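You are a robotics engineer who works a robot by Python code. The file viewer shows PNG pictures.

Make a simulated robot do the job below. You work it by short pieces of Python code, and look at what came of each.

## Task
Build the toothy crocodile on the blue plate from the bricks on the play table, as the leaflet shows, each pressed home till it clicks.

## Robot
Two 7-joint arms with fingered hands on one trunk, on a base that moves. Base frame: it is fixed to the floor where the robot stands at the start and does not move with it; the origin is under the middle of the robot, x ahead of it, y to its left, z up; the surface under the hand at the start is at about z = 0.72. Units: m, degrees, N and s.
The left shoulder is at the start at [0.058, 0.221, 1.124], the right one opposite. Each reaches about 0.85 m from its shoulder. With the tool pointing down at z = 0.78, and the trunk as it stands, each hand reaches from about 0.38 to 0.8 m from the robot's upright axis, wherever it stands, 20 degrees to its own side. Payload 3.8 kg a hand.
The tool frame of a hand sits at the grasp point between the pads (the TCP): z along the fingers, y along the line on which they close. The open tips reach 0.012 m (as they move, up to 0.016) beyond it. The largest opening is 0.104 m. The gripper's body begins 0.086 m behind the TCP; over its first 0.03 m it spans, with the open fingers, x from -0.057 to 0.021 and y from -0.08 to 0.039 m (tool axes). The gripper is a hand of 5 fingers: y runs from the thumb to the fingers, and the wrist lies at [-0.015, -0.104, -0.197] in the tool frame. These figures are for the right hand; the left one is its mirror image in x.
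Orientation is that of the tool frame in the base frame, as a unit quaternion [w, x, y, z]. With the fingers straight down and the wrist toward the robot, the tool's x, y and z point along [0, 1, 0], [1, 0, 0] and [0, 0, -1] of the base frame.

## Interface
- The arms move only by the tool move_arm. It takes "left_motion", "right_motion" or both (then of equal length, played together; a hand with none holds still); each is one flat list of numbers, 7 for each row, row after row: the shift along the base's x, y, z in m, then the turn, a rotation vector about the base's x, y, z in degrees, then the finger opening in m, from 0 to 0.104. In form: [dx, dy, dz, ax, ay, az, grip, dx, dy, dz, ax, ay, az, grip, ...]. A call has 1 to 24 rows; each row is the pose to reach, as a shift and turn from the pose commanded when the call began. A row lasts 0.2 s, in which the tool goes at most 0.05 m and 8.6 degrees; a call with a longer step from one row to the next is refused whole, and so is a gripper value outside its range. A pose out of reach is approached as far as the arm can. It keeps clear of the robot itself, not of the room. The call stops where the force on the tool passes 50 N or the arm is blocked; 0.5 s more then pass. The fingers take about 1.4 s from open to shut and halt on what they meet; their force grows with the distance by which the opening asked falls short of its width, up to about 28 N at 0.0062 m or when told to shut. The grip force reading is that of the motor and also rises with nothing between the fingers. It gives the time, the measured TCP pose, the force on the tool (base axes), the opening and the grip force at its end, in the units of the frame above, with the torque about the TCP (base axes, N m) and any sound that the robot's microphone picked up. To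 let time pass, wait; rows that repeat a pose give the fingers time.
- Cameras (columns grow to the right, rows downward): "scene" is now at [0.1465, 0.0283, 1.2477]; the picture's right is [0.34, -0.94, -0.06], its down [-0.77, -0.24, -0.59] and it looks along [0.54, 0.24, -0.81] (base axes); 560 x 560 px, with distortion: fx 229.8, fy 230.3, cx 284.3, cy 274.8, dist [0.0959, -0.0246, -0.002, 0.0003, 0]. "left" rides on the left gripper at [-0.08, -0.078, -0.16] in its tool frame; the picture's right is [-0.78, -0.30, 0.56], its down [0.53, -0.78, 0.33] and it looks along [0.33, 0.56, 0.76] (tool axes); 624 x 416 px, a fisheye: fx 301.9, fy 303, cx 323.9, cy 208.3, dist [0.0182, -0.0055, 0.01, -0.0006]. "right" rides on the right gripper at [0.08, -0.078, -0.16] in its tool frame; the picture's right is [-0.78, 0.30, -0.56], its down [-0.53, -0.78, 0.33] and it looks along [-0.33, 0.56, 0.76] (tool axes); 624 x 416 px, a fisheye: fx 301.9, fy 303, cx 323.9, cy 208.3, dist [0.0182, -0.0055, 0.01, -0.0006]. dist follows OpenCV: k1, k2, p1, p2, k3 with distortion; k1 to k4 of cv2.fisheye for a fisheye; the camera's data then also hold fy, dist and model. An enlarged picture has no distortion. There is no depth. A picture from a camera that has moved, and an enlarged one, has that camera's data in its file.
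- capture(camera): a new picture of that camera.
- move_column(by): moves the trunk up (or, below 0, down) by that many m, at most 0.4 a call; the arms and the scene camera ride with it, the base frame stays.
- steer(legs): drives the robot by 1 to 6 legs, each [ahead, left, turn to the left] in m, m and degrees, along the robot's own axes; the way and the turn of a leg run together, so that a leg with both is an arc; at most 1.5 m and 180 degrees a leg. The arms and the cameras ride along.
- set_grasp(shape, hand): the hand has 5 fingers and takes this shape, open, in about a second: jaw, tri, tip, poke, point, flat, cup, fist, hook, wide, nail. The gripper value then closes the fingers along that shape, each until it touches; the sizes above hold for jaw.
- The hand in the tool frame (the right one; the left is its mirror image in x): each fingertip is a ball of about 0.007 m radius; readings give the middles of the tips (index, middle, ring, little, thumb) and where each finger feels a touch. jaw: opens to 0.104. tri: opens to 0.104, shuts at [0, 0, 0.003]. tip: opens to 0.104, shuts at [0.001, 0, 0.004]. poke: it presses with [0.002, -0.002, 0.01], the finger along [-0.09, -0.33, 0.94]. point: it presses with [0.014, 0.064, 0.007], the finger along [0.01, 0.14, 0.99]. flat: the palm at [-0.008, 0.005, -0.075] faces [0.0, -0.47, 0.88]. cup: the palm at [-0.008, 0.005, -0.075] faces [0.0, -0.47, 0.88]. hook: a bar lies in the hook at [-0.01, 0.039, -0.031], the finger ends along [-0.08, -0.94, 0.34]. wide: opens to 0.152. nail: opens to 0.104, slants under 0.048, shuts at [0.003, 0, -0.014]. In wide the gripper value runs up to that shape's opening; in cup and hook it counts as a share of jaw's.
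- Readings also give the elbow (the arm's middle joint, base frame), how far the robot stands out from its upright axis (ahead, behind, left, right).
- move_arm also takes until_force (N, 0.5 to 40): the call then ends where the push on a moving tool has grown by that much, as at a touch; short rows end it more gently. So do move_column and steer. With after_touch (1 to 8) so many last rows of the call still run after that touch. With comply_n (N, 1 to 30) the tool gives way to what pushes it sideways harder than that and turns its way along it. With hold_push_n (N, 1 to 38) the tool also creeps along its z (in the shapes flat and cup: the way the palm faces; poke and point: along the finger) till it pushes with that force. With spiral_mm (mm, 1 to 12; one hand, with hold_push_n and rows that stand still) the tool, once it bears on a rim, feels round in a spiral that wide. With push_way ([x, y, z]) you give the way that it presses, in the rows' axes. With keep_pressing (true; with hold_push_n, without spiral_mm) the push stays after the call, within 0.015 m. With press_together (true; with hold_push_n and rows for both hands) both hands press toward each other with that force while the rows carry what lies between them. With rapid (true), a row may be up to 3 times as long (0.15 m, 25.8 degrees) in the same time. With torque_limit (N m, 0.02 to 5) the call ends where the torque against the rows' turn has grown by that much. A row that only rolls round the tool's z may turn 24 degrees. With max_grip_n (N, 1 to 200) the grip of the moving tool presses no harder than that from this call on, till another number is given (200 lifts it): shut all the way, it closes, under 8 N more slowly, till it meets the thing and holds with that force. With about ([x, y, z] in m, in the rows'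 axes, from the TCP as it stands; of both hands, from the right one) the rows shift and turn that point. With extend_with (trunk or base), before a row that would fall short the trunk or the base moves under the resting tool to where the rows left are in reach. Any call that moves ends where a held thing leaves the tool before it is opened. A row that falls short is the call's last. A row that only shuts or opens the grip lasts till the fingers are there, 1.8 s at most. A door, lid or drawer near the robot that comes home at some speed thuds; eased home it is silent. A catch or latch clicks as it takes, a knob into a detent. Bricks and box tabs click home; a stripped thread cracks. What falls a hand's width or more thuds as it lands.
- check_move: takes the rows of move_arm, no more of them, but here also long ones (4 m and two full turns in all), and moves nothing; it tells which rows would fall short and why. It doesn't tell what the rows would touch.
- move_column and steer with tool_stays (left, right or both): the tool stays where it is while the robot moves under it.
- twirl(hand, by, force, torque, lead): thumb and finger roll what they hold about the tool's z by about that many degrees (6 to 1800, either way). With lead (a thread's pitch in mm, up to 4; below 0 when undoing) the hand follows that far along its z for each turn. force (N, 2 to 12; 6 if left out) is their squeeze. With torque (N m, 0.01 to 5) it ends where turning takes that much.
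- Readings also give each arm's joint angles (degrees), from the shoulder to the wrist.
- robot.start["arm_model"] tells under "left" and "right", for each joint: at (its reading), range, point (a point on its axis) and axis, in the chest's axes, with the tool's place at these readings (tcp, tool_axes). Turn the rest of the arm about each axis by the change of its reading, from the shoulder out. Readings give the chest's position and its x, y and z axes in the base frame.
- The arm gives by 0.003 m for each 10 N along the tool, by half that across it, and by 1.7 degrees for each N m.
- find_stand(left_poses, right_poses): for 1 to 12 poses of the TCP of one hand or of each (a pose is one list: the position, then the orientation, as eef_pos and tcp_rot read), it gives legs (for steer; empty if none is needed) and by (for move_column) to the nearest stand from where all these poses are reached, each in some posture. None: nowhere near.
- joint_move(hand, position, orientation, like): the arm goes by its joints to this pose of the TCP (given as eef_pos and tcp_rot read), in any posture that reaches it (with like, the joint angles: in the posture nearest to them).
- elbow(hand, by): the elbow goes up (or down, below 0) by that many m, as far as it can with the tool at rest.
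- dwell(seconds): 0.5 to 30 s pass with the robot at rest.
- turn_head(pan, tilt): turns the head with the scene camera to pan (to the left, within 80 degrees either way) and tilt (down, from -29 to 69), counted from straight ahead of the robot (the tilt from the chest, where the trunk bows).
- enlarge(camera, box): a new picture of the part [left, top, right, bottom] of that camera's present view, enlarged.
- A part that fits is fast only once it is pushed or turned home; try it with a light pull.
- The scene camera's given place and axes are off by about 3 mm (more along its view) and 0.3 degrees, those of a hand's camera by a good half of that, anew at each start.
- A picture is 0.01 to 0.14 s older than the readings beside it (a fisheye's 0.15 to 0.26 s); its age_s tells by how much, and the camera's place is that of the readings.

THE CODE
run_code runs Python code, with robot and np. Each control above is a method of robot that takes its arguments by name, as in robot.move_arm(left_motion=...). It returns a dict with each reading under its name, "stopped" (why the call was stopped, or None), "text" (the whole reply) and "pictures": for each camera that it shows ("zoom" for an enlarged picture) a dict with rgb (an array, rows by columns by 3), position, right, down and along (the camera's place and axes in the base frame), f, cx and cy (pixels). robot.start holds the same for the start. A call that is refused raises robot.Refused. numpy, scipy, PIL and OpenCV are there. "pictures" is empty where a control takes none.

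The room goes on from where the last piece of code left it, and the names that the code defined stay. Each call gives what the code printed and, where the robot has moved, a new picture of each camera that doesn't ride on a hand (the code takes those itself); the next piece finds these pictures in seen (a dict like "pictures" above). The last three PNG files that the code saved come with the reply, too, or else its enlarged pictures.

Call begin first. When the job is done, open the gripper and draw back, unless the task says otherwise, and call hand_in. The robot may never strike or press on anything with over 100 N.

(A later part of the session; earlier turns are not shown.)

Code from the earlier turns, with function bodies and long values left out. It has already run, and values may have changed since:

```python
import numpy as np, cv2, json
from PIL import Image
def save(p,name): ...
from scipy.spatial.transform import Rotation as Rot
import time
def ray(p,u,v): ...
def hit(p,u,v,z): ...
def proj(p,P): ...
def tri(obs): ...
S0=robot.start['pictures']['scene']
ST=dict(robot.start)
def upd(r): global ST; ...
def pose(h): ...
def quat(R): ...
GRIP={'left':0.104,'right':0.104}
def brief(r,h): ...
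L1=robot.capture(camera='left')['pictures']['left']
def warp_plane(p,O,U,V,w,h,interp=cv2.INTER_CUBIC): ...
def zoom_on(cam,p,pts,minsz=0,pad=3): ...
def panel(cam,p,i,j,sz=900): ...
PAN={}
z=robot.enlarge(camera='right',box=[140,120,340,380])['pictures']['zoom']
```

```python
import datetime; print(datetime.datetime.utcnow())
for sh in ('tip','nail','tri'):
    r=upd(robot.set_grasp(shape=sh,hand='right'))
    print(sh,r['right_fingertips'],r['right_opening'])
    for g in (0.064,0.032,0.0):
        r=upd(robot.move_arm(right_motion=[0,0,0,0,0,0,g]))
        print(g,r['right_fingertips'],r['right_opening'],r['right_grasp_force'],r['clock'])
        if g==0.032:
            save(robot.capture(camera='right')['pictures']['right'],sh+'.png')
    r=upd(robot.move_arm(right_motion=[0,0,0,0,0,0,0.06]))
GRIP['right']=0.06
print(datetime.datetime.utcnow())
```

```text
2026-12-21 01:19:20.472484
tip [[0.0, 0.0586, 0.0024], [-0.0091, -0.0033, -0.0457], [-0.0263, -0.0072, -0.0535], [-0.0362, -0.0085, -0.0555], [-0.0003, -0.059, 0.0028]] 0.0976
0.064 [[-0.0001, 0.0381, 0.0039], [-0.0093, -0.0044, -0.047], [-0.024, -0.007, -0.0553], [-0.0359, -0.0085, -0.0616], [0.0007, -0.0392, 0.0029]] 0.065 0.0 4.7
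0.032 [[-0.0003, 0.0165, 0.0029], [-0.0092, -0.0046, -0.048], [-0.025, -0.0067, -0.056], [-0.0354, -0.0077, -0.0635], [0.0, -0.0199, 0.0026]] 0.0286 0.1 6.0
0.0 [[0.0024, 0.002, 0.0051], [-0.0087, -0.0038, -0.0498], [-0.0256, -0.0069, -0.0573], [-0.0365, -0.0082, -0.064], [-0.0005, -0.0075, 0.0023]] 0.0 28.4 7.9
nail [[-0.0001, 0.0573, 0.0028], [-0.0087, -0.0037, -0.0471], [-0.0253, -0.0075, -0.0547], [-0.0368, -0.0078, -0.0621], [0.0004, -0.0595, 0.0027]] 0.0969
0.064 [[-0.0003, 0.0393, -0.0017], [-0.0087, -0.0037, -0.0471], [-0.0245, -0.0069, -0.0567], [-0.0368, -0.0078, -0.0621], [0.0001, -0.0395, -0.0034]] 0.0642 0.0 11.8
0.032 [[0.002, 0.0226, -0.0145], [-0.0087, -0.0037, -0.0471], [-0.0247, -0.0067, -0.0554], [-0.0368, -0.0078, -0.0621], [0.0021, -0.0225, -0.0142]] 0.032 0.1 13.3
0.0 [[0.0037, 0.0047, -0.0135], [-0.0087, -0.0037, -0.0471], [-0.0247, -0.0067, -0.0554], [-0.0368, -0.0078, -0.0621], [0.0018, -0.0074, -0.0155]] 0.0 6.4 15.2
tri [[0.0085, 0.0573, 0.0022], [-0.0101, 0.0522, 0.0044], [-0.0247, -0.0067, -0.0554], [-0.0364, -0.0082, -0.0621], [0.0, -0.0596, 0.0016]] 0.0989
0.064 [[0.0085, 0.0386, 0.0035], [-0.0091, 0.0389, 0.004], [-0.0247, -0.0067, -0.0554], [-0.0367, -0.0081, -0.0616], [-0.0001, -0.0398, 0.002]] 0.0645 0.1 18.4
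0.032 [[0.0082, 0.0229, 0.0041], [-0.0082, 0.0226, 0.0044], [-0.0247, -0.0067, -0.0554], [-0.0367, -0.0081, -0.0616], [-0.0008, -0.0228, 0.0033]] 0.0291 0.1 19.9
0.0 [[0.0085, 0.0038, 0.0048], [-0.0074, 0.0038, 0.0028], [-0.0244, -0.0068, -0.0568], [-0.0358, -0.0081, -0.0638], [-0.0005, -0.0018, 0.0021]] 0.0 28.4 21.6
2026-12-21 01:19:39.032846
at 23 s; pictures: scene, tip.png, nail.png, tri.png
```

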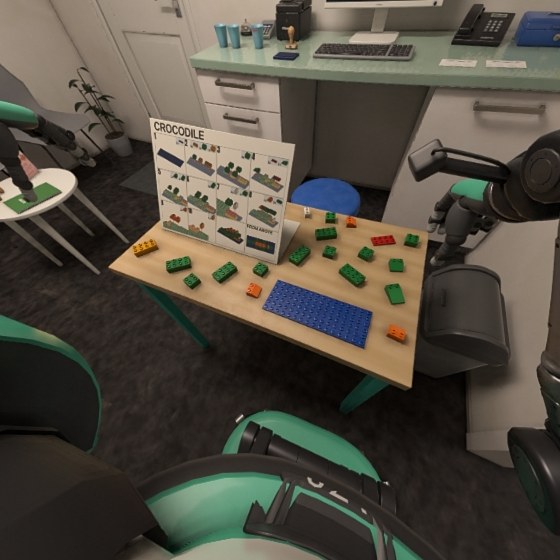

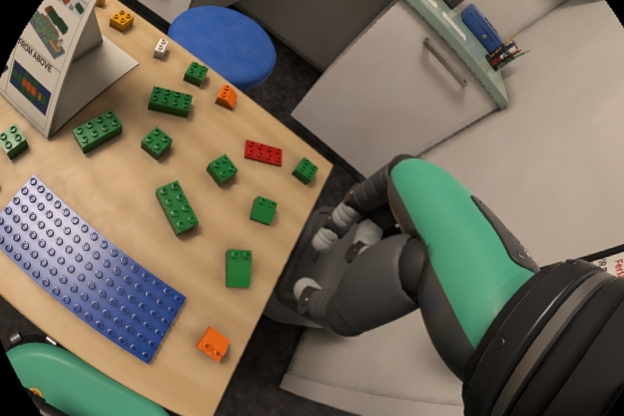

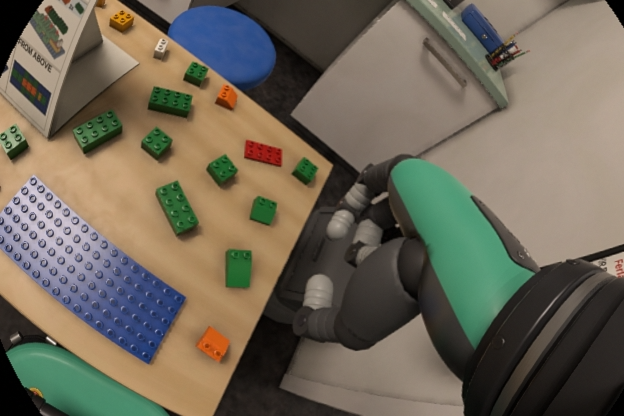

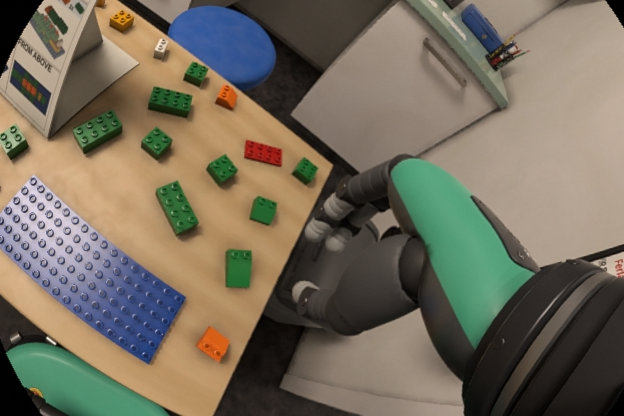

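```python
from scipy.optimize import least_squares
AM=robot.start['arm_model']
def fk_chest(h,q,allpts=False):
    m=AM[h]; R=np.eye(3); t=np.zeros(3); pts=[]
    for i in range(7):
        a=np.array(m['axis'][i]);a=a/np.linalg.norm(a); p=np.array(m['point'][i])
        pts.append(R@p+t)
        Ri=Rot.from_rotvec(a*np.radians(q[i]-m['at'][i])).as_matrix(); ti=p-Ri@p
        t=R@ti+t; R=R@Ri
    P=R@np.array(m['tcp'])+t; A=R@np.array(m['tool_axes']).T
    return (P,A,np.array(pts)) if allpts else (P,A)
def chest():
    return np.array(ST['chest position']),np.array(ST['chest axes']).T
def fk(h,q,ch=None):
    c,C=ch or chest(); P,A,pts=fk_chest(h,q,True)
    return c+C@P,C@A,c+pts@C.T
for h in('left','right'):
    P,A,pts=fk(h,ST[h+'_joint angles']); print(P,ST[h+'_eef_pos'],pts.round(3))
RD=Rot.from_matrix(np.array([[0,1,0],[1,0,0],[0,0,-1.]]).T)
def Rz(d): return Rot.from_euler('z',d,degrees=True)
def ik(h,P,R,q0=None,ch=None,w=0.002):
    rng=np.array(AM[h]['range']); q0=np.array(q0 if q0 is not None else ST[h+'_joint angles'],float)
    q0=np.clip(q0,rng[:,0]+1.1,rng[:,1]-1.1)
    def f(q):
        p,A,_=fk(h,q,ch)
        return np.r_[(p-P)*1000,np.degrees(Rot.from_matrix(A@R.as_matrix().T).as_rotvec())*3,w*(q-q0)]
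    s=least_squares(f,q0,bounds=(rng[:,0]+1,rng[:,1]-1),max_nfev=60)
    return s.x,np.linalg.norm(s.fun[:6])
for h in ('right','left'):
  for y in (-0.05,0.07,0.19):
    for z in (0.74,0.85):
        P=np.array([0.42,y,z]); p0,R0_=pose(h)
        t=robot.check_move(**{h+'_motion':list(P-p0)+[0,0,0,0.05]})['text']
        q,e=ik(h,P,RD)
        print(h,y,z,q.round(0),round(e,1),t.split('\n')[0][:200])
```

```text
[0.38651818 0.5510145  1.01339892] [0.3875, 0.5498, 1.0127] [[0.058 0.152 1.123]
 [0.058 0.221 1.123]
 [0.054 0.294 1.074]
 [0.065 0.477 0.979]
 [0.138 0.524 1.046]
 [0.282 0.566 1.211]
 [0.315 0.566 1.167]]
[ 0.48741588 -0.1036584   0.94799147] [0.4869, -0.1039, 0.9482] [[ 0.058 -0.152  1.123]
 [ 0.058 -0.221  1.123]
 [ 0.102 -0.236  1.049]
 [ 0.231 -0.26   0.889]
 [ 0.298 -0.213  0.962]
 [ 0.383 -0.119  1.145]
 [ 0.416 -0.119  1.101]]
right -0.05 0.74 [ 14.  19. -42. 122.  -9. -86.  45.] 0.0 every row is in reach
right -0.05 0.85 [  24.   13.  -38.  131.   -4. -106.   39.] 0.0 every row is in reach
right 0.07 0.74 [ 27.   5. -58. 106. -13. -91.  56.] 0.0 every row is in reach
right 0.07 0.85 [  35.   -1.  -54.  115.  -11. -108.   50.] 0.0 every row is in reach
right 0.19 0.74 [ 53.  -9. -80.  82.   5. -91.  81.] 0.0 every row is in reach
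right 0.19 0.85 [  46.  -17.  -63.   91.   -8. -105.   62.] 0.0 every row is in reach
left -0.05 0.74 [ 28.  10. -58. 109. -10. -91.  58.] 0.0 every row is in reach
left -0.05 0.85 [  50.   13.  -64.  118.    9. -108.   67.] 0.0 left hand would fall short: row 1 (row 1: joint 4 at its end (1 is at the shoulder); short by 0.335 m and 0.0 degrees; another posture of the arm reaches the last pose; with extend_with the robot look
left 0.07 0.74 [ 12.  21. -38. 124.  -7. -85.  43.] 0.0 every row is in reach
left 0.07 0.85 [  39.   33.  -49.  133.   15. -102.   59.] 0.0 every row is in reach
left 0.19 0.74 [ -4.  24. -12. 130.   5. -76.  25.] 0.0 every row is in reach
left 0.19 0.85 [ 14.  42. -16. 140.  22. -93.  40.] 0.0 every row is in reach
at 23 s; pictures: scene
```

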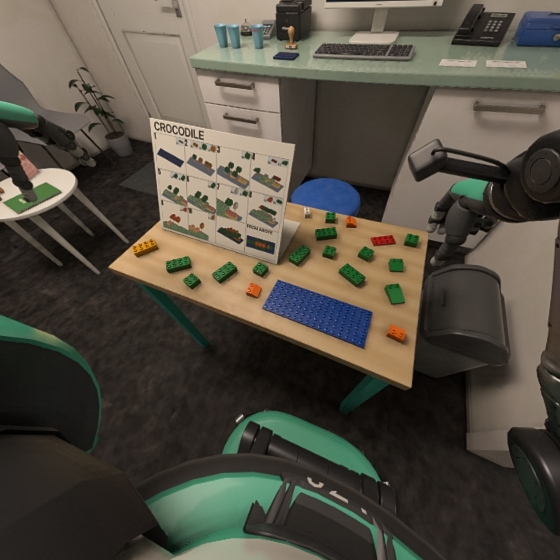

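```python
def rows_for(h,wps,step=0.04,astep=7.5):
    # wps: list of (P,R,grip); relative to the measured pose
    p0,R0=pose(h); out=[]; pp,Rp=p0,R0
    for P,R,g in wps:
        P=np.array(P,float); rv=(R*Rp.inv()).as_rotvec()
        n=max(1,int(np.ceil(max(np.linalg.norm(P-pp)/step,np.degrees(np.linalg.norm(rv))/astep))))
        for i in range(1,n+1):
            out.append((pp+(P-pp)*i/n,Rot.from_rotvec(rv*i/n)*Rp,g))
        pp,Rp=P,R
    return out
def rel(rows,p0,R0):
    f=[]
    for P,R,g in rows:
        f+=[float(v) for v in P-p0]+[float(v) for v in np.degrees((R*R0.inv()).as_rotvec())]+[float(g)]
    return f
class Stop(Exception): pass
def path(h,wps,step=0.04,astep=7.5,check=True,verbose=False,**kw):
    wps=[(w[0],w[1],w[2] if len(w)>2 and w[2] is not None else GRIP[h]) for w in wps]
    rows=rows_for(h,wps,step,astep); p0,R0=pose(h)
    while rows:
        ch=rows[:24]; rows=rows[24:]
        f=rel(ch,p0,R0)
        if check:
            t=robot.check_move(**{h+'_motion':f})['text']
            if not t.startswith('every row'): raise Stop(t)
        r=upd(robot.move_arm(**{h+'_motion':f},**kw)); GRIP[h]=ch[-1][2]
        if r['stopped']:
            if 'until_force' not in kw: print('STOPPED',r['text']); raise Stop(r['stopped'])
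            break
        p0,R0=ch[-1][0],ch[-1][1]
    if verbose: brief(r,h)
    return r
def err(h,P,R):
    p,Rm=pose(h); return np.array(P)-p,np.degrees((R*Rm.inv()).as_rotvec())
def goto(h,P,R,g=None,fine=0,**kw):
    r=path(h,[(P,R,g)],**kw)
    for i in range(fine):
        e,a=err(h,P,R)
        if np.abs(e).max()<0.00035 and np.abs(a).max()<0.2: break
        r=path(h,[(P,R,g)],check=False)
    return r
def cap(c): return robot.capture(camera=c)['pictures'][c]
r=goto('right',[0.47,0.0,0.82],RD,verbose=True)
print(err('right',[0.47,0.0,0.82],RD))
Ra=cap('right'); save(Ra,'r.png')
z=zoom_on('right',Ra,[[0.40,0.04,0.72],[0.46,0.04,0.72],[0.40,0.1,0.72],[0.46,0.1,0.72]]); save(z,'z.png'); print({k:v for k,v in z.items() if k!='rgb'},Ra['along'])
```

```text
right pos [0.4704, -0.0008, 0.8197] rot [0.001, 0.707, 0.707, -0.001] F [0.4, 0.2, -0.2] M [0.01, -0.01, 0.0] open 0.0586 gf 0.1 stopped None t 24.4
(array([-0.0004,  0.0008,  0.0003]), array([0.1620813, 0.       , 0.       ]))
{'position': array([0.3935, 0.0795, 0.979 ]), 'right': array([ 0.2965, -0.7757,  0.5572]), 'down': array([-0.7764, -0.5356, -0.3323]), 'along': array([ 0.5562, -0.3341, -0.761 ]), 'f': 1240.4, 'cx': 1072.7, 'cy': -77.5, 'age_s': 0.175} [ 0.5562 -0.3341 -0.761 ]
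at 24 s; pictures: scene, r.png, z.png
```

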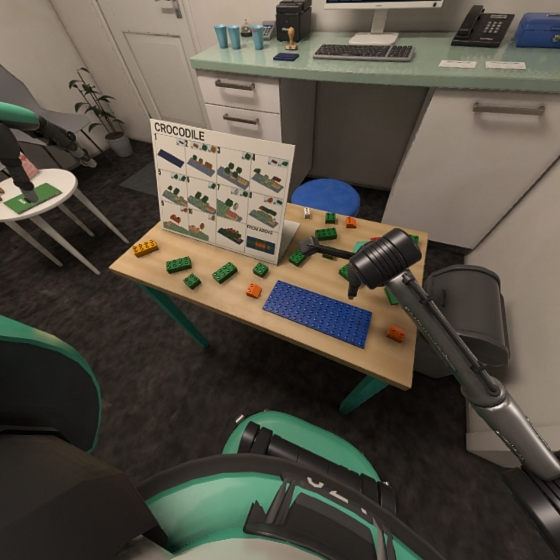

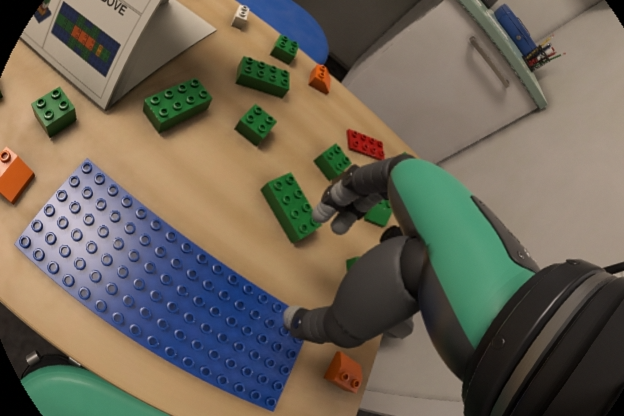

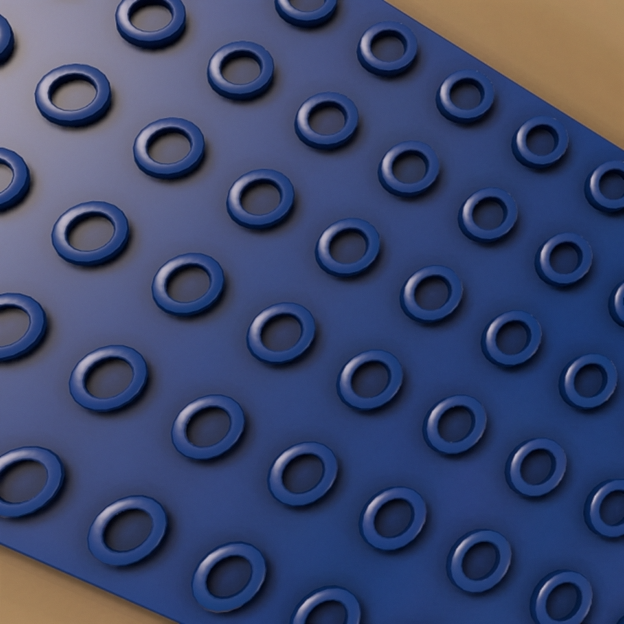

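```python
def tagged(h,pic):
    p=dict(pic); p['hand']=h
    if h in('left','right'): p['tcp']=pose(h)
    return p
def capz(c,pts,minsz=0,pad=2,base=None):
    base=base or cap(c)
    r=None
    uv=proj(base,pts); lo=uv.min(0)-pad;hi=uv.max(0)+pad
    cc=(lo+hi)/2; s=np.maximum((hi-lo)/2,minsz/2)
    H,W=base['rgb'].shape[:2]
    box=[max(0,cc[0]-s[0]),max(0,cc[1]-s[1]),min(W,cc[0]+s[0]),min(H,cc[1]+s[1])]
    if box[2]-box[0]<10 or box[3]-box[1]<10: return None
    return tagged(c,robot.enlarge(camera=c,box=[int(round(b)) for b in box])['pictures']['zoom'])
def sq(c,s,z): return [[c[0]+a*s,c[1]+b*s,z] for a in(-1,1) for b in(-1,1)]
def plate_views(c):
    b=tagged(c,cap(c)); out=[b]
    for y in (-0.015,0.07,0.155):
        z=capz(c,sq((0.425,y),0.04,0.72),base=b)
        if z: out.append(z)
    return out
CAL={'right':[],'left':[],'scene':[]}
CAL['right'].append(plate_views('right'))
for P,R in [([0.50,0.0,0.82],Rz(45)*RD),([0.52,0.02,0.80],Rz(80)*RD),([0.50,-0.06,0.80],Rz(-30)*RD),([0.50,0.03,0.79],RD),([0.52,-0.03,0.85],Rot.from_euler('y',-20,degrees=True)*RD),([0.48,0.0,0.85],Rot.from_euler('x',20,degrees=True)*RD)]:
    try:
        goto('right',P,R,verbose=True); upd(robot.dwell(seconds=0.5)); CAL['right'].append(plate_views('right'))
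    except Stop as e: print(e)
def mosaic(ims,name,cols=3,w=None):
    ims=[np.asarray(i['rgb'] if isinstance(i,dict) else i).astype(np.uint8) for i in ims]
    if w: ims=[cv2.resize(i,(w,int(i.shape[0]*w/i.shape[1])),interpolation=cv2.INTER_AREA) for i in ims]
    H=max(i.shape[0] for i in ims);W=max(i.shape[1] for i in ims); rws=(len(ims)+cols-1)//cols
    M=np.zeros((H*rws,W*min(cols,len(ims)),3),np.uint8)
    for k,i in enumerate(ims): M[k//cols*H:k//cols*H+i.shape[0],k%cols*W:k%cols*W+i.shape[1]]=i
    Image.fromarray(M).save(name)
mosaic([v[0] for v in CAL['right']],'m.png',w=420)
```

```text
right pos [0.5011, 0.001, 0.8204] rot [-0.002, 0.383, 0.924, 0.0] F [0.5, 0.4, 0.3] M [-0.03, 0.02, -0.04] open 0.0586 gf 0.0 stopped None t 26.2
right pos [0.5201, 0.0203, 0.8003] rot [0.004, 0.086, 0.996, -0.001] F [-0.4, -0.9, 0.3] M [0.01, 0.01, 0.02] open 0.0586 gf 0.1 stopped None t 28.1
right pos [0.4986, -0.0597, 0.7995] rot [0.0, 0.866, 0.499, 0.003] F [0.7, 0.4, 0.0] M [0.0, -0.02, 0.0] open 0.0586 gf 0.1 stopped None t 32.2
right pos [0.4999, 0.0285, 0.7893] rot [0.0, 0.707, 0.707, -0.003] F [0.2, -0.1, -0.3] M [-0.02, 0.0, 0.0] open 0.0586 gf 0.1 stopped None t 34.1
right pos [0.5194, -0.0298, 0.8525] rot [0.122, 0.696, 0.697, 0.124] F [0.0, -1.8, 0.3] M [-0.01, -0.01, 0.0] open 0.0586 gf 0.0 stopped None t 35.6
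right pos [0.4823, 0.0003, 0.848] rot [-0.119, 0.695, 0.698, 0.123] F [-0.4, -0.6, 0.2] M [-0.04, 0.01, 0.01] open 0.0586 gf 0.0 stopped None t 37.3
at 38 s; pictures: scene, m.png
```

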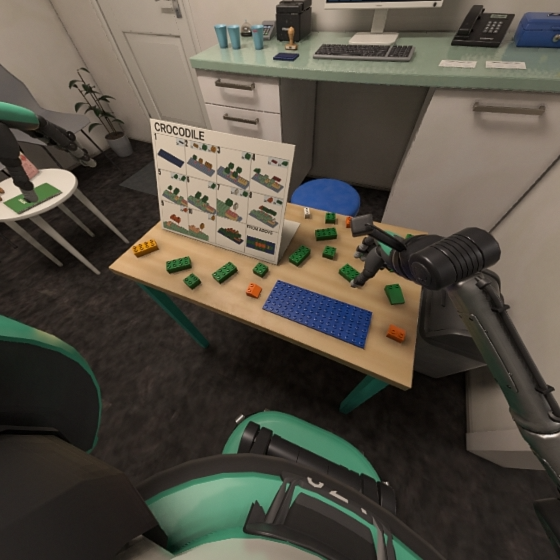

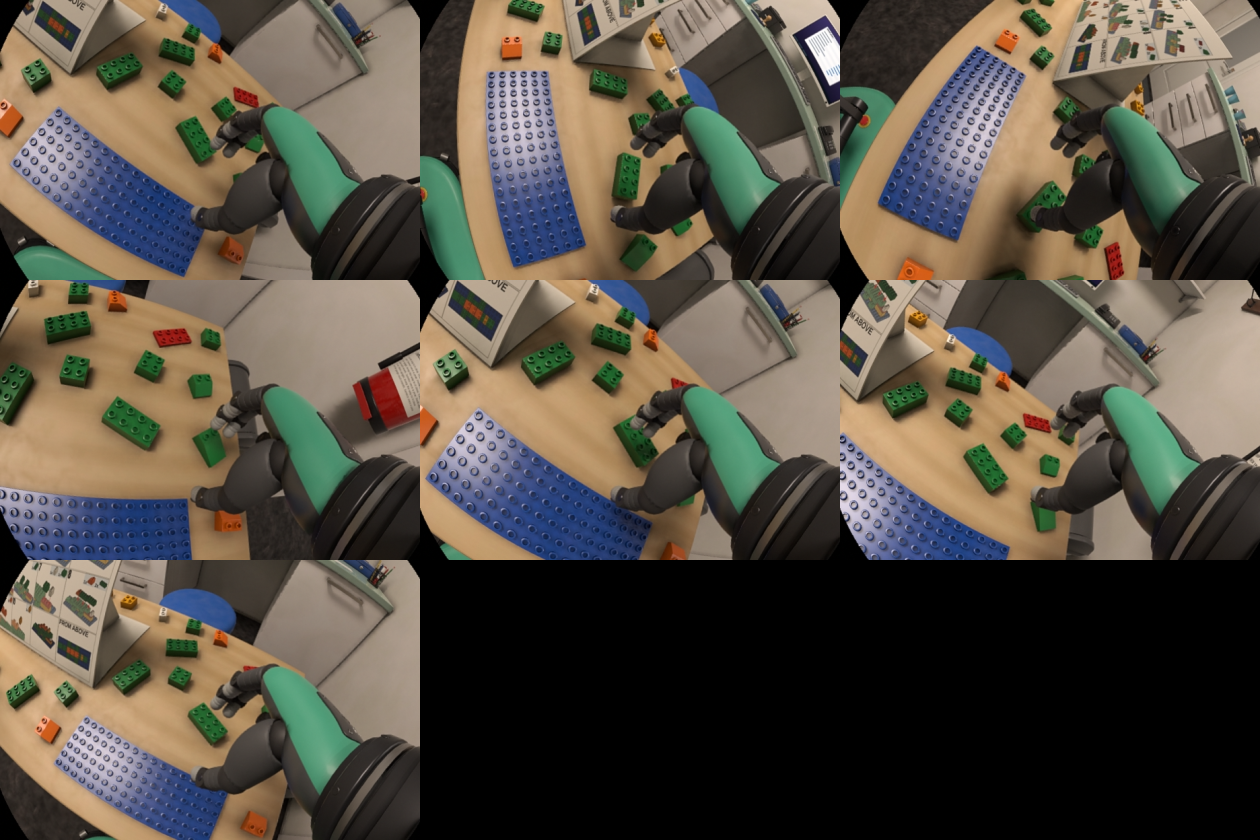

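```python
def topview(p,cx,cy,z,hx,hy,res=0.0002):
    # picture: up=+x, right=-y
    O=np.array([cx+hx,cy+hy,z]);Uv=np.array([0,-2*hy,0]);Vv=np.array([-2*hx,0,0])
    return warp_plane(p,O,Uv,Vv,int(round(2*hy/res)),int(round(2*hx/res)),cv2.INTER_LINEAR)
ims=[topview(v[0],0.425,0.07,0.725,0.07,0.15,0.0005) for v in CAL['right']]+[topview(S0,0.425,0.07,0.725,0.07,0.15,0.0005)]
mosaic(ims,'m.png',cols=2)
mosaic([topview(CAL['right'][k][2],0.425,0.07,0.725,0.03,0.03,0.0001) for k in (0,1,2,4)],'m2.png',cols=2)
```

```text
at 38 s; pictures: m.png, m2.png
```

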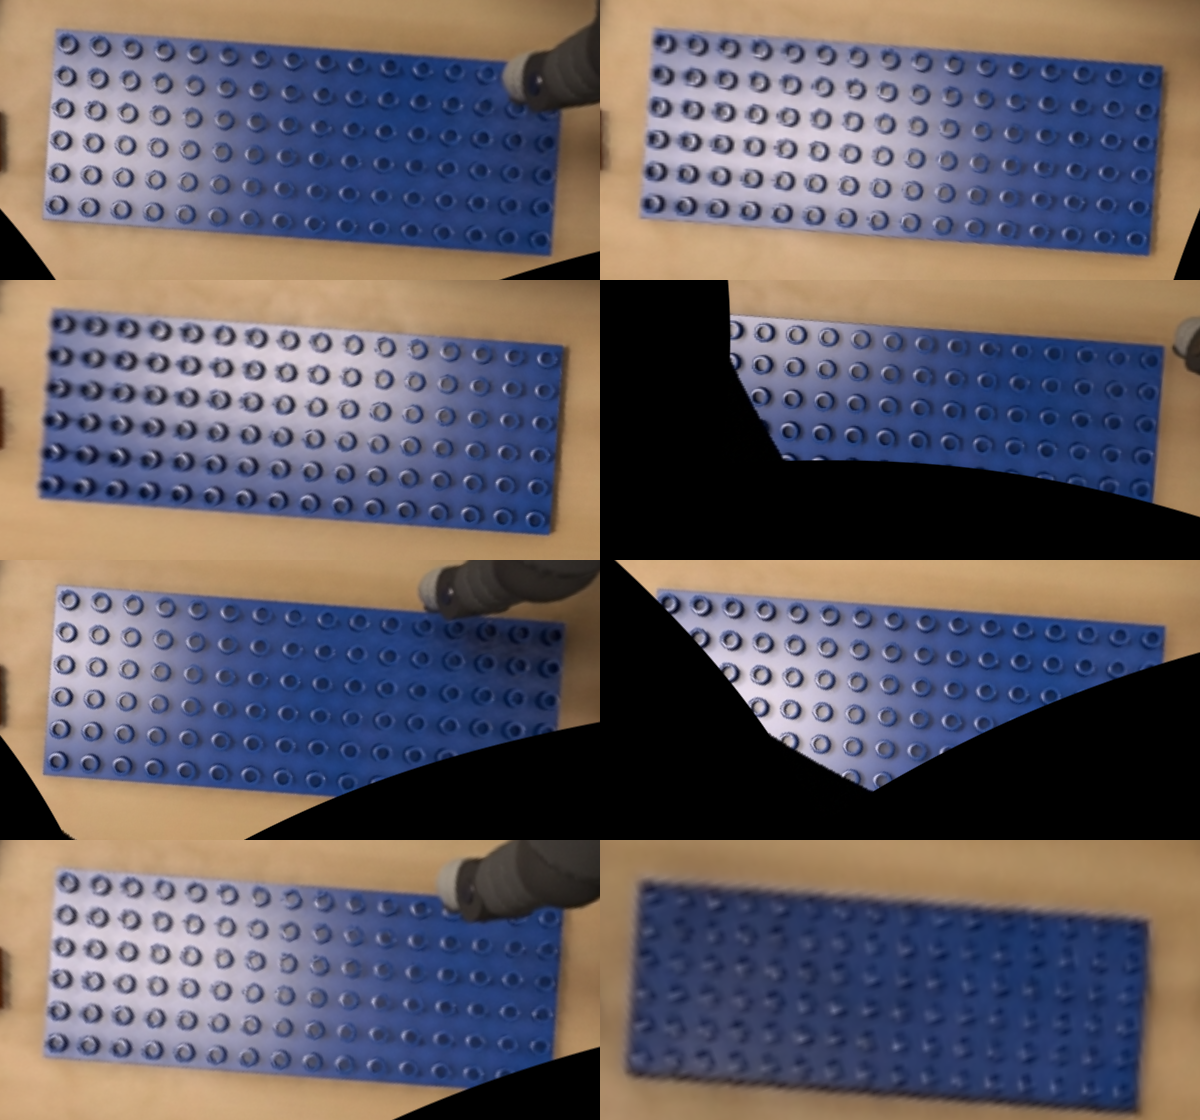

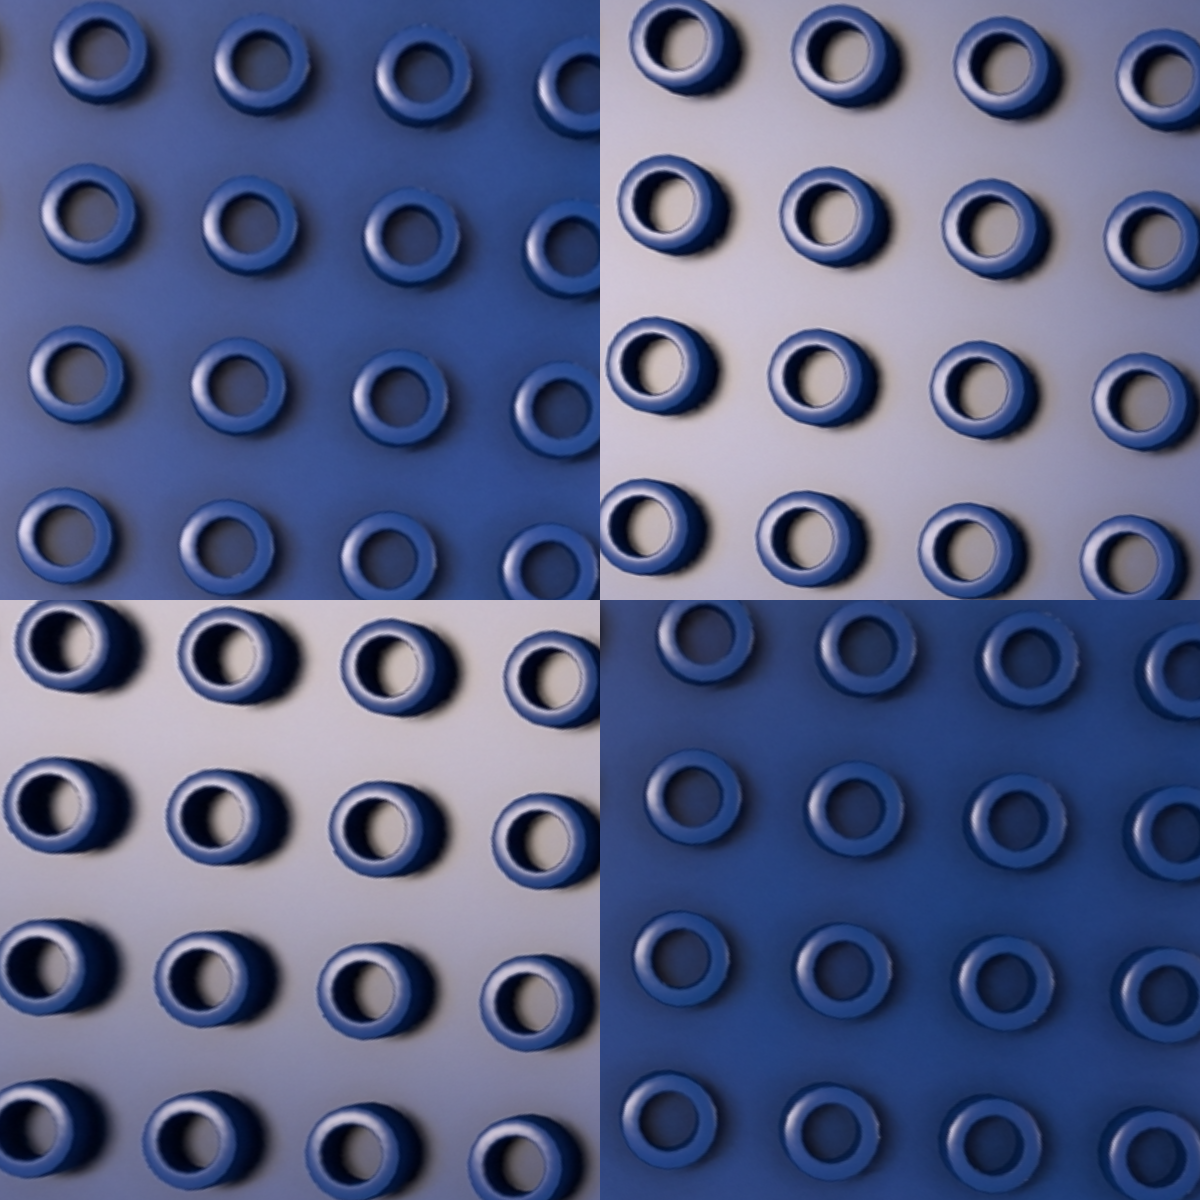

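```python
from scipy.signal import fftconvolve
PITCH=0.016
def ring_tpl(res,rin=0.0029,rout=0.00465,s=0.00022):
    n=int(0.0056/res); y,x=np.mgrid[-n:n+1,-n:n+1]*res; r=np.hypot(x,y); th=np.arctan2(y,x)
    w=1.3*np.exp(-(r-rin)**2/2/s**2)+np.exp(-(r-rout)**2/2/s**2)
    w/=w.sum()
    return w*np.cos(2*th),w*np.sin(2*th)
RES=0.00012; TPL=ring_tpl(RES)
def orient(im,sig=1.0,g0=0.02):
    f=np.log(im.astype(np.float32)+25); f=cv2.GaussianBlur(f,(0,0),sig)
    gx=cv2.Sobel(f,cv2.CV_32F,1,0)/8; gy=cv2.Sobel(f,cv2.CV_32F,0,1)/8
    a=(gx*gx-gy*gy).sum(2); b=(2*gx*gy).sum(2); m=(gx*gx+gy*gy).sum(2)
    return a/(m+g0**2),b/(m+g0**2)
def find_stud(p,C,ex,ey,search=0.003):
    hw=search+0.0056+3*RES; n=int(round(2*hw/RES))|1; hw=n*RES/2
    O=C-ex*hw-ey*hw
    cs=proj(p,[C+a*0.0055*ex+b*0.0055*ey for a in(-1,1) for b in(-1,1)]); H,W=p['rgb'].shape[:2]
    if (C-p['position'])@p['along']<0.02 or cs.min()<0 or cs[:,0].max()>W or cs[:,1].max()>H: return None
    im=warp_plane(p,O,ex*2*hw,ey*2*hw,n,n,cv2.INTER_LINEAR)
    a,b=orient(im)
    s=fftconvolve(a,TPL[0],'valid')+fftconvolve(b,TPL[1],'valid')
    j,i=np.unravel_index(s.argmax(),s.shape); m=s.shape[0]
    if min(i,j)<1 or max(i,j)>m-2: return None
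    di=0.5*(s[j,i-1]-s[j,i+1])/(s[j,i-1]-2*s[j,i]+s[j,i+1]); dj=0.5*(s[j-1,i]-s[j+1,i])/(s[j-1,i]-2*s[j,i]+s[j+1,i])
    X=C+ex*(i+di-(m-1)/2)*RES+ey*(j+dj-(m-1)/2)*RES
    return X,float(s[j,i])
# plate frame: origin at the centre, stud-top height; axis I (columns, to the right), J (rows, away)
def plate_axes(yaw):
    J=Rz(yaw).apply([1,0,0]); I=Rz(yaw).apply([0,-1,0]); return I,J
PL=np.array([0.424,0.0685,0.727,-4.2])
def pstud(i,j,PLv=None,dz=0):
    v=PL if PLv is None else PLv; I,J=plate_axes(v[3])
    return v[:3]+I*(i-7.5)*PITCH+J*(j-2.5)*PITCH+np.array([0,0,dz])
def detect_plate(views,search=0.005,thr=0.45):
    obs=[]; I,J=plate_axes(PL[3])
    for p in views:
        for i in range(16):
            for j in range(6):
                f=find_stud(p,pstud(i,j),I,J,search)
                if f and f[1]>thr:
                    d=f[0]-p['position']; d/=np.linalg.norm(d)
                    A=np.array([p['right'],p['down'],p['along']])
                    obs.append((i,j,A@d,f[1],f[0]-pstud(i,j)))
    return obs
t=time.time()
OBS={'right':[detect_plate(v[1:]) for v in CAL['right']]}
for o in OBS['right']:
    print(len(o),np.mean([x[3] for x in o]).round(2),(np.median([x[4] for x in o],0)*1000).round(2),(np.std([x[4] for x in o],0)*1000).round(2))
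print(time.time()-t)
```

```text
112 0.84 [-0.31 -0.9   0.  ] [0.2 0.5 0. ]
106 0.84 [0.5  0.68 0.  ] [0.23 0.53 0.  ]
115 0.84 [0.52 1.7  0.  ] [0.23 0.76 0.  ]
106 0.83 [-0.92 -0.31  0.  ] [0.17 0.34 0.  ]
159 0.79 [ 1.37 -1.3   0.  ] [0.24 0.52 0.  ]
180 0.82 [-0.15 -1.3   0.  ] [0.25 0.36 0.  ]
110 0.85 [ 0.35 -0.45  0.  ] [0.05 0.12 0.  ]
7.181359052658081
at 38 s; pictures: none, as the robot has not moved
```

```python
def axes_of(p):
    A=np.array([p['right'],p['down'],p['along']],float).T
    u,_,vt=np.linalg.svd(A); return u@vt
def pnp(obs,p0):
    # camera pose in plate frame (I,J,up), from stud directions
    X=np.array([[(o[0]-7.5)*PITCH,(o[1]-2.5)*PITCH,0] for o in obs]); D=np.array([o[2] for o in obs])
    I,J=plate_axes(PL[3]); M=np.array([I,J,[0,0,1]])
    t0=M@(p0['position']-PL[:3]); A0=M@axes_of(p0)
    def f(x):
        A=Rot.from_rotvec(x[3:]).as_matrix()@A0; V=(X-(t0+x[:3]))@A; n=np.linalg.norm(V,axis=1,keepdims=True)
        return ((V/n-D)*n*1000).ravel()
    s=least_squares(f,np.zeros(6),loss='soft_l1',f_scale=0.1)
    return t0+s.x[:3],Rot.from_rotvec(s.x[3:]).as_matrix()@A0,np.median(np.abs(s.fun))
PN={'right':[pnp(o,v[0]) for o,v in zip(OBS['right'],CAL['right'])]}
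print([round(x[2],3) for x in PN['right']])
def solve_he(cams,free_pl=True,scale=False):
    def f(x,show=False):
        pl=PL+x[:4]*np.array([1e-3,1e-3,1e-3,1]) if free_pl else PL
        I,J=plate_axes(pl[3]); M=np.array([I,J,[0,0,1]]).T; res=[]; sc=1+x[4]*1e-3*scale
        for k,c in enumerate(cams):
            he=x[5+6*k:11+6*k]
            for (t,A,_),v in zip(PN[c],CAL[c]):
                An=axes_of(v[0]); pos=v[0]['position']+An@he[:3]*1e-3; Ac=An@Rot.from_rotvec(np.radians(he[3:])).as_matrix()
                # where this view puts the plate
                Mp=Ac@A.T; o=pos-Mp@(t*sc)
                e=np.r_[(o-pl[:3])*1000,np.degrees(Rot.from_matrix(Mp@M.T).as_rotvec())]
                if show: print(c,e.round(2))
                res+=list(e[:3]/0.5)+list(e[3:]/0.12)
            res+=list(he[:3]/2.0)+list(he[3:]/0.2)
        res.append(x[4]/10)
        return np.array(res)
    s=least_squares(f,np.zeros(5+6*len(cams))); f(s.x,True); return s.x
x=solve_he(['right'],scale=True); print(x.round(2))
x=solve_he(['right']); print(x.round(2))
```

```text
[np.float64(0.023), np.float64(0.02), np.float64(0.018), np.float64(0.018), np.float64(0.05), np.float64(0.036), np.float64(0.019)]
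right [-0.68 -0.19  0.35  0.14 -0.02  0.07]
right [-0.35  0.21  0.2   0.08 -0.08 -0.06]
right [ 0.05 -0.06  0.37  0.08  0.05 -0.03]
right [ 0.03  0.29  0.08 -0.02 -0.08 -0.02]
right [ 1.3  -0.16 -0.33 -0.36  0.04 -0.07]
right [-0.22 -0.33 -0.13 -0.09  0.08  0.05]
right [-0.12  0.23 -0.52  0.1   0.08  0.06]
[-0.14  0.37  1.42 -0.18 -2.5  -0.51 -0.44  0.59 -0.19 -0.14  0.15]
right [-0.62 -0.24  0.34  0.14 -0.02  0.07]
right [-0.35  0.22  0.19  0.08 -0.07 -0.06]
right [-0.01 -0.05  0.41  0.07  0.05 -0.03]
right [-0.    0.38  0.12 -0.02 -0.07 -0.02]
right [ 1.28 -0.28 -0.26 -0.36  0.04 -0.07]
right [-0.2  -0.3  -0.18 -0.09  0.09  0.05]
right [-0.09  0.27 -0.61  0.1   0.08  0.06]
[-0.26  0.54  0.97 -0.18 -0.   -0.58 -0.49  0.34 -0.19 -0.14  0.15]
at 38 s; pictures: none, as the robot has not moved
```

```python
HE={'right':x[5:11].copy(),'left':np.zeros(6),'scene':np.zeros(6)}
PL=PL+x[:4]*np.array([1e-3,1e-3,1e-3,1]); print(PL)
def corr(p,c=None):
    if p is None or p.get('corr'): return p
    c=c or p['hand']; he=HE[c]; An=axes_of(p); q=dict(p)
    q['position']=p['position']+An@he[:3]*1e-3; A=An@Rot.from_rotvec(np.radians(he[3:])).as_matrix()
    q['right'],q['down'],q['along']=A.T; q['corr']=True; return q
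goto('right',[0.55,-0.03,0.85],Rz(30)*RD)
P=[0.76,0.02,0.85]
for yaw in (60,75,90):
    print(yaw,ik('right',np.array(P),Rz(yaw)*RD))
r=goto('right',P,Rz(70)*RD,verbose=True); print(r['text'])
upd(robot.dwell(seconds=0.5))
Rb=corr(tagged('right',cap('right'))); save(Rb,'r.png')
```

```text
[ 0.42374274  0.06904     0.72797082 -4.38230458]
60 (array([ 86.02684686, -10.75434037, -20.37840759,  10.93922893,
        46.16386097, -53.09683605, -54.32830437]), np.float64(38.49805779255844))
75 (array([ 87.97282247,  -7.41465308, -50.52260144,  10.93343895,
        81.14168821, -55.23577499, -68.47326297]), np.float64(53.30456137807659))
90 (array([ 88.70884104,  -6.69407287, -55.81373787,  10.94953952,
        89.12477704, -59.73216213, -82.33113852]), np.float64(69.2362857573347))
Traceback (most recent call last):
  File "code17", line 13, in <module>
    r=goto('right',P,Rz(70)*RD,verbose=True); print(r['text'])
  File "code12", line 37, in goto
    r=path(h,[(P,R,g)],**kw)
  File "code12", line 26, in path
    if not t.startswith('every row'): raise Stop(t)
                                      ^^^^^^^^^^^^^
Stop: right hand would fall short: row 5, 6 (row 5: the arm is stretched; short by 0.02 m and 4.0 degrees; no clear posture reaches the last pose from here; it does with the base 0.1 m ahead and 0.0 to the left and the trunk moved by -0.15; with extend_with the robot looks for a place from which the rows are in reach)
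right fingertips at the last pose, as now bent (base frame): [[0.764, 0.058, 0.846], [0.78, 0.052, 0.846], [0.78, 0.005, 0.905], [0.789, 0.0, 0.912], [0.745, -0.015, 0.847]]
at 39 s; pictures: scene
```

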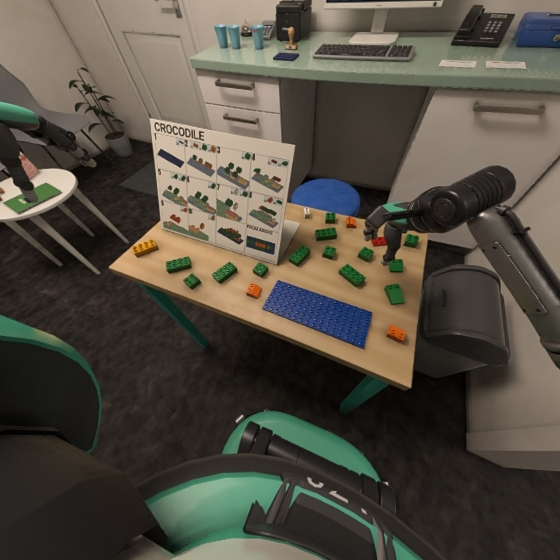

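```python
R=Rot.from_euler('y',-35,degrees=True)*Rz(60)*RD
P=np.array([0.78,0.0,0.92])
print(ik('right',P,R))
r=goto('right',P,R,verbose=True)
upd(robot.dwell(seconds=0.5))
Rb=corr(tagged('right',cap('right'))); save(Rb,'r.png'); print(Rb['position'])
ims=[];ROOM=[]
for pan,tilt in [(70,45),(-55,45),(0,69),(20,45)]:
    upd(robot.turn_head(pan=pan,tilt=tilt)); p=cap('scene'); ims.append(p); ROOM.append(p)
mosaic(ims[:3],'m.png',cols=3)
```

```text
(array([ 73.65000651,   3.43829686, -38.94079003,  46.76289076,
        51.76250169, -41.69692271, -51.43983265]), np.float64(0.0004482565771611601))
right pos [0.7784, -0.0001, 0.92] rot [0.29, 0.251, 0.92, 0.079] F [0.9, -0.3, 0.9] M [-0.02, -0.01, 0.01] open 0.0587 gf 0.1 stopped None t 41.1
[ 0.59939127 -0.02625512  0.98698101]
at 49 s; pictures: scene, r.png, m.png
```

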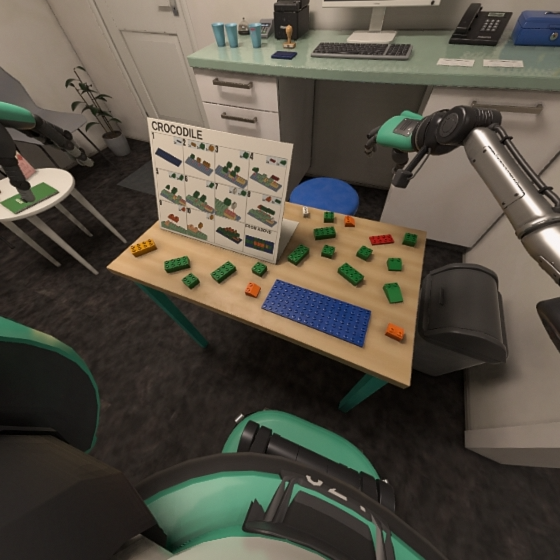

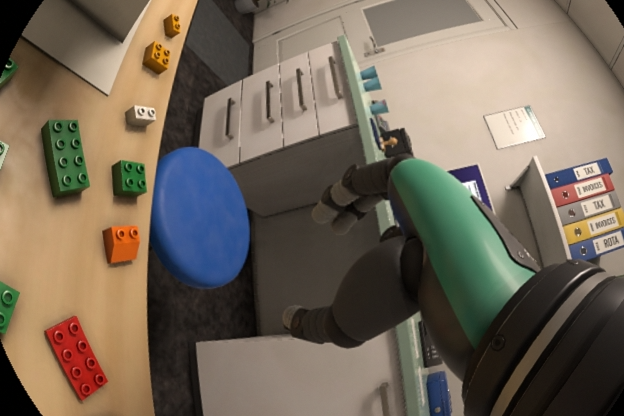

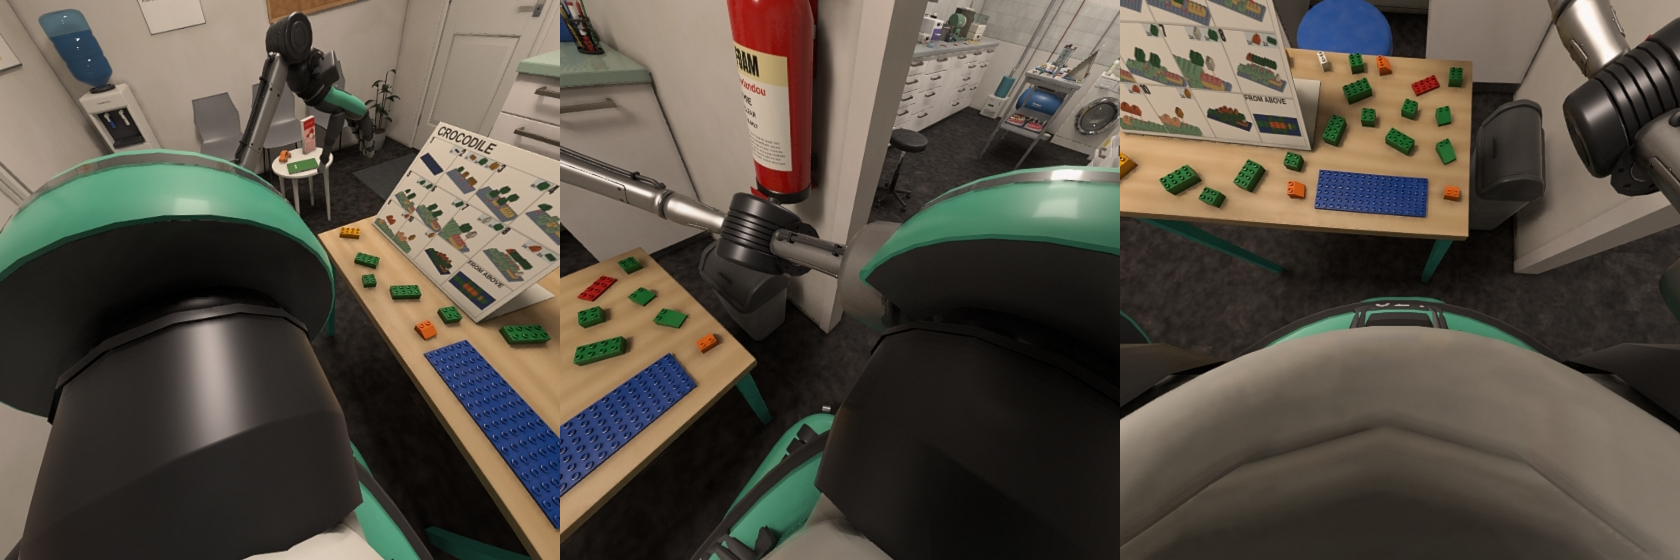

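```python
z=corr(tagged('right',robot.enlarge(camera='right',box=[90,0,220,130])['pictures']['zoom'])); save(z,'z.png'); Zb=z
for n,uv,zz in [('y1x2',(173,22),0.74),('y2x2',(160,55),0.74),('white',(144,113),0.74),('foot corner',(108,95),0.72),('support foot',(122,42),0.72),('edge',(181,0),0.72),('edge',(150,250),0.72)]:
    print(n,hit(Rb,*uv,zz).round(3))
p=ROOM[1]
print('wall corner',hit(p,828-560,335,0),hit(p,838-560,322,0),hit(p,790-560,300,0))
print('S0 wall',hit(S0,469,452,0),hit(S0,466,425,0))
print('ext bottom ray',p['position'],ray(p,785-560,200))
print('legs',hit(S0,206,347,0),hit(S0,345,411,0),hit(ROOM[2],1282-1120,270,0),hit(ROOM[2],1427-1120,280,0))
print('base front',hit(S0,270,412,0.25),hit(S0,270,412,0.3))
print('stool',tri([(S0,326,197),(Rb,200,217)]))
print('drawers',tri([(S0,236,82),(Rb,336,76)]))
print('round table',tri([(S0,28,195),(ROOM[0],300,165)]), hit(ROOM[0],328,218,0),hit(S0,98,272,0))
print('table corners',[hit(S0,*uv,0.72).round(3) for uv in [(109,268),(411,388),(429,233)]],hit(ROOM[0],318,231,0.72),hit(ROOM[0],375,215,0.72),hit(L1,366,342,0.72))
```

```text
y1x2 [0.776 0.375 0.74 ]
y2x2 [0.769 0.293 0.74 ]
white [0.764 0.192 0.74 ]
foot corner [0.722 0.205 0.72 ]
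support foot [0.718 0.291 0.72 ]
edge [0.794 0.48  0.72 ]
edge [0.804 0.047 0.72 ]
wall corner [ 3.90826365e-01 -5.85086733e-01  2.22044605e-16] [ 0.39492315 -0.6884004   0.        ] [ 0.71935378 -0.61852496  0.        ]
S0 wall [ 0.38002603 -0.59263601  0.        ] [ 4.73550717e-01 -5.90895503e-01 -2.22044605e-16]
ext bottom ray [ 0.1171 -0.0664  1.2527] [ 0.60480593 -0.57230535 -0.55378369]
legs [0.38548087 0.6514371  0.        ] [ 0.34284311 -0.1172475   0.        ] [0.40051148 0.65106925 0.        ] [ 0.34567281 -0.12313377  0.        ]
base front [0.20699265 0.16791397 0.25      ] [0.20396105 0.16091718 0.3       ]
stool (array([1.08157045, 0.19548495, 0.55499718]), [array([1. , 2.7]), array([ 4.6, -3.4])])
drawers (array([1.53904575, 0.83516979, 0.8205142 ]), [array([-0.1,  0.5]), array([0.5, 0.1])])
round table (array([0.63440983, 1.5133146 , 0.59620965]), [array([0.3, 2.6]), array([ 0.9, -1.8])]) [0.89051802 1.65191271 0.        ] [0.61196431 1.63467047 0.        ]
table corners [array([0.365, 0.689, 0.72 ]), array([ 0.314, -0.146,  0.72 ]), array([ 0.774, -0.174,  0.72 ])] [0.37108447 0.69903394 0.72      ] [0.58223373 0.67046379 0.72      ] [0.37430869 0.68214618 0.72      ]
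at 49 s; pictures: z.png
```

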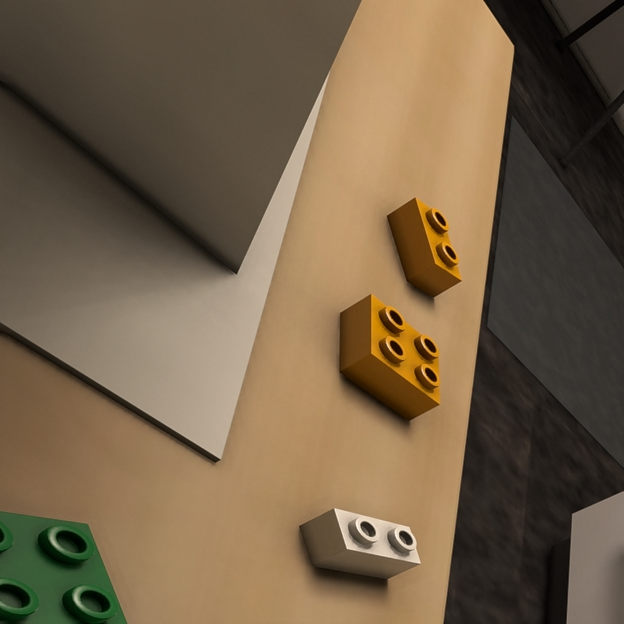

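```python
goto('right',[0.50,-0.08,0.88],RD,verbose=True)
r=upd(robot.set_grasp(shape='tri',hand='left'))
r=goto('left',[0.30,0.50,0.90],Rz(-80)*RD,g=0.06,verbose=True)
upd(robot.dwell(seconds=0.5))
L2=tagged('left',cap('left')); save(L2,'l.png'); print(ST['left_elbow'],ST['left_joint angles'],ST['stands out'])
```

```text
right pos [0.5005, -0.08, 0.8812] rot [0.0, 0.706, 0.709, 0.002] F [-0.8, 0.8, 0.5] M [0.01, 0.02, 0.0] open 0.0587 gf 0.0 stopped None t 51.0
left pos [0.3005, 0.5009, 0.8987] rot [0.0, 0.996, 0.089, 0.002] F [0.0, 0.5, 0.0] M [0.02, 0.02, 0.01] open 0.0595 gf 0.1 stopped None t 54.6
[-0.0031, 0.4884, 1.0258] [-29.8, 62.0, 55.7, 97.4, 108.2, -105.0, -85.8] [0.569, 0.316, 0.662, 0.373]
at 55 s; pictures: scene, l.png
```

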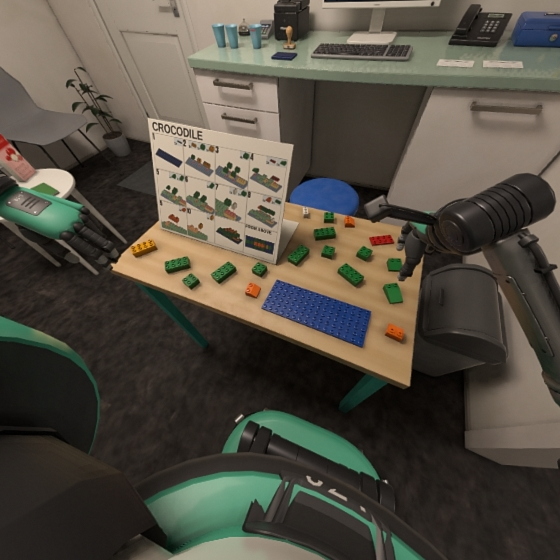

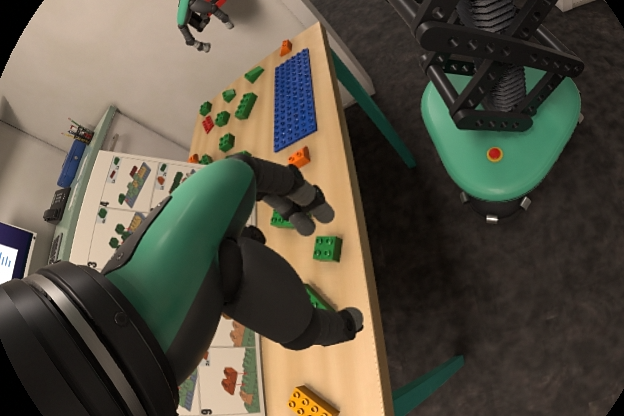

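```python
def hit_y(p,u,v,y):
    w=ray(p,u,v); o=np.array(p['position']); return o+w*(y-o[1])/w[1]
for uv in [(416,35),(583,65),(455,122),(532,125),(388,3)]:
    print(uv,hit_y(L2,*uv,0.10).round(3),hit_y(L2,*uv,-0.10).round(3))
print('wheel',hit(L2,492,220,0.05),'rear wheel',hit(L2,583,117,0.05),'base edge',[hit(L2,*uv,0.2).round(3) for uv in [(421,105),(440,160),(492,200),(560,160),(580,100)]])
print('legs',hit(L2,413,166,0),hit(L2,462,357,0))
for P,yaw,h in [([0.769,0.293,0.735],90,'right'),([0.776,0.375,0.735],90,'right'),([0.764,0.192,0.735],70,'right'),([0.75,0.11,0.735],15,'right'),([0.73,-0.13,0.735],0,'right')]:
    print(robot.find_stand(**{h+'_poses':[list(P)+quat(Rz(yaw)*RD)]})['text'])
```

```text
(416, 35) [0.156 0.1   0.719] [ 0.134 -0.1    0.572]
(583, 65) [-0.237  0.1    0.42 ] [-0.43  -0.1    0.144]
(455, 122) [0.156 0.1   0.435] [ 0.133 -0.1    0.165]
(532, 125) [-0.065  0.1    0.261] [-0.183 -0.1   -0.084]
(388, 3) [0.172 0.1   0.804] [ 0.156 -0.1    0.693]
wheel [0.15712555 0.24145788 0.05      ] rear wheel [-0.33469186  0.0389534   0.05      ] base edge [array([ 0.216, -0.213,  0.2  ]), array([0.24 , 0.036, 0.2  ]), array([0.142, 0.234, 0.2  ]), array([-0.103,  0.21 ,  0.2  ]), array([-0.285,  0.058,  0.2  ])]
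legs [ 0.35977697 -0.11565066  0.        ] [0.39214832 0.63759616 0.        ]
legs: [[0.15, 0.3, 0.0]]
by: -0.2
legs: [[0.15, 0.225, 0.0], [0.0, 0.0, 30.0]]
by: -0.1
legs: [[0.15, 0.15, 0.0], [0.0, 0.0, 15.0]]
by: -0.1
legs: [[0.075, 0.075, 0.0]]
by: -0.2
legs: []
by: -0.2
at 55 s; pictures: scene
```

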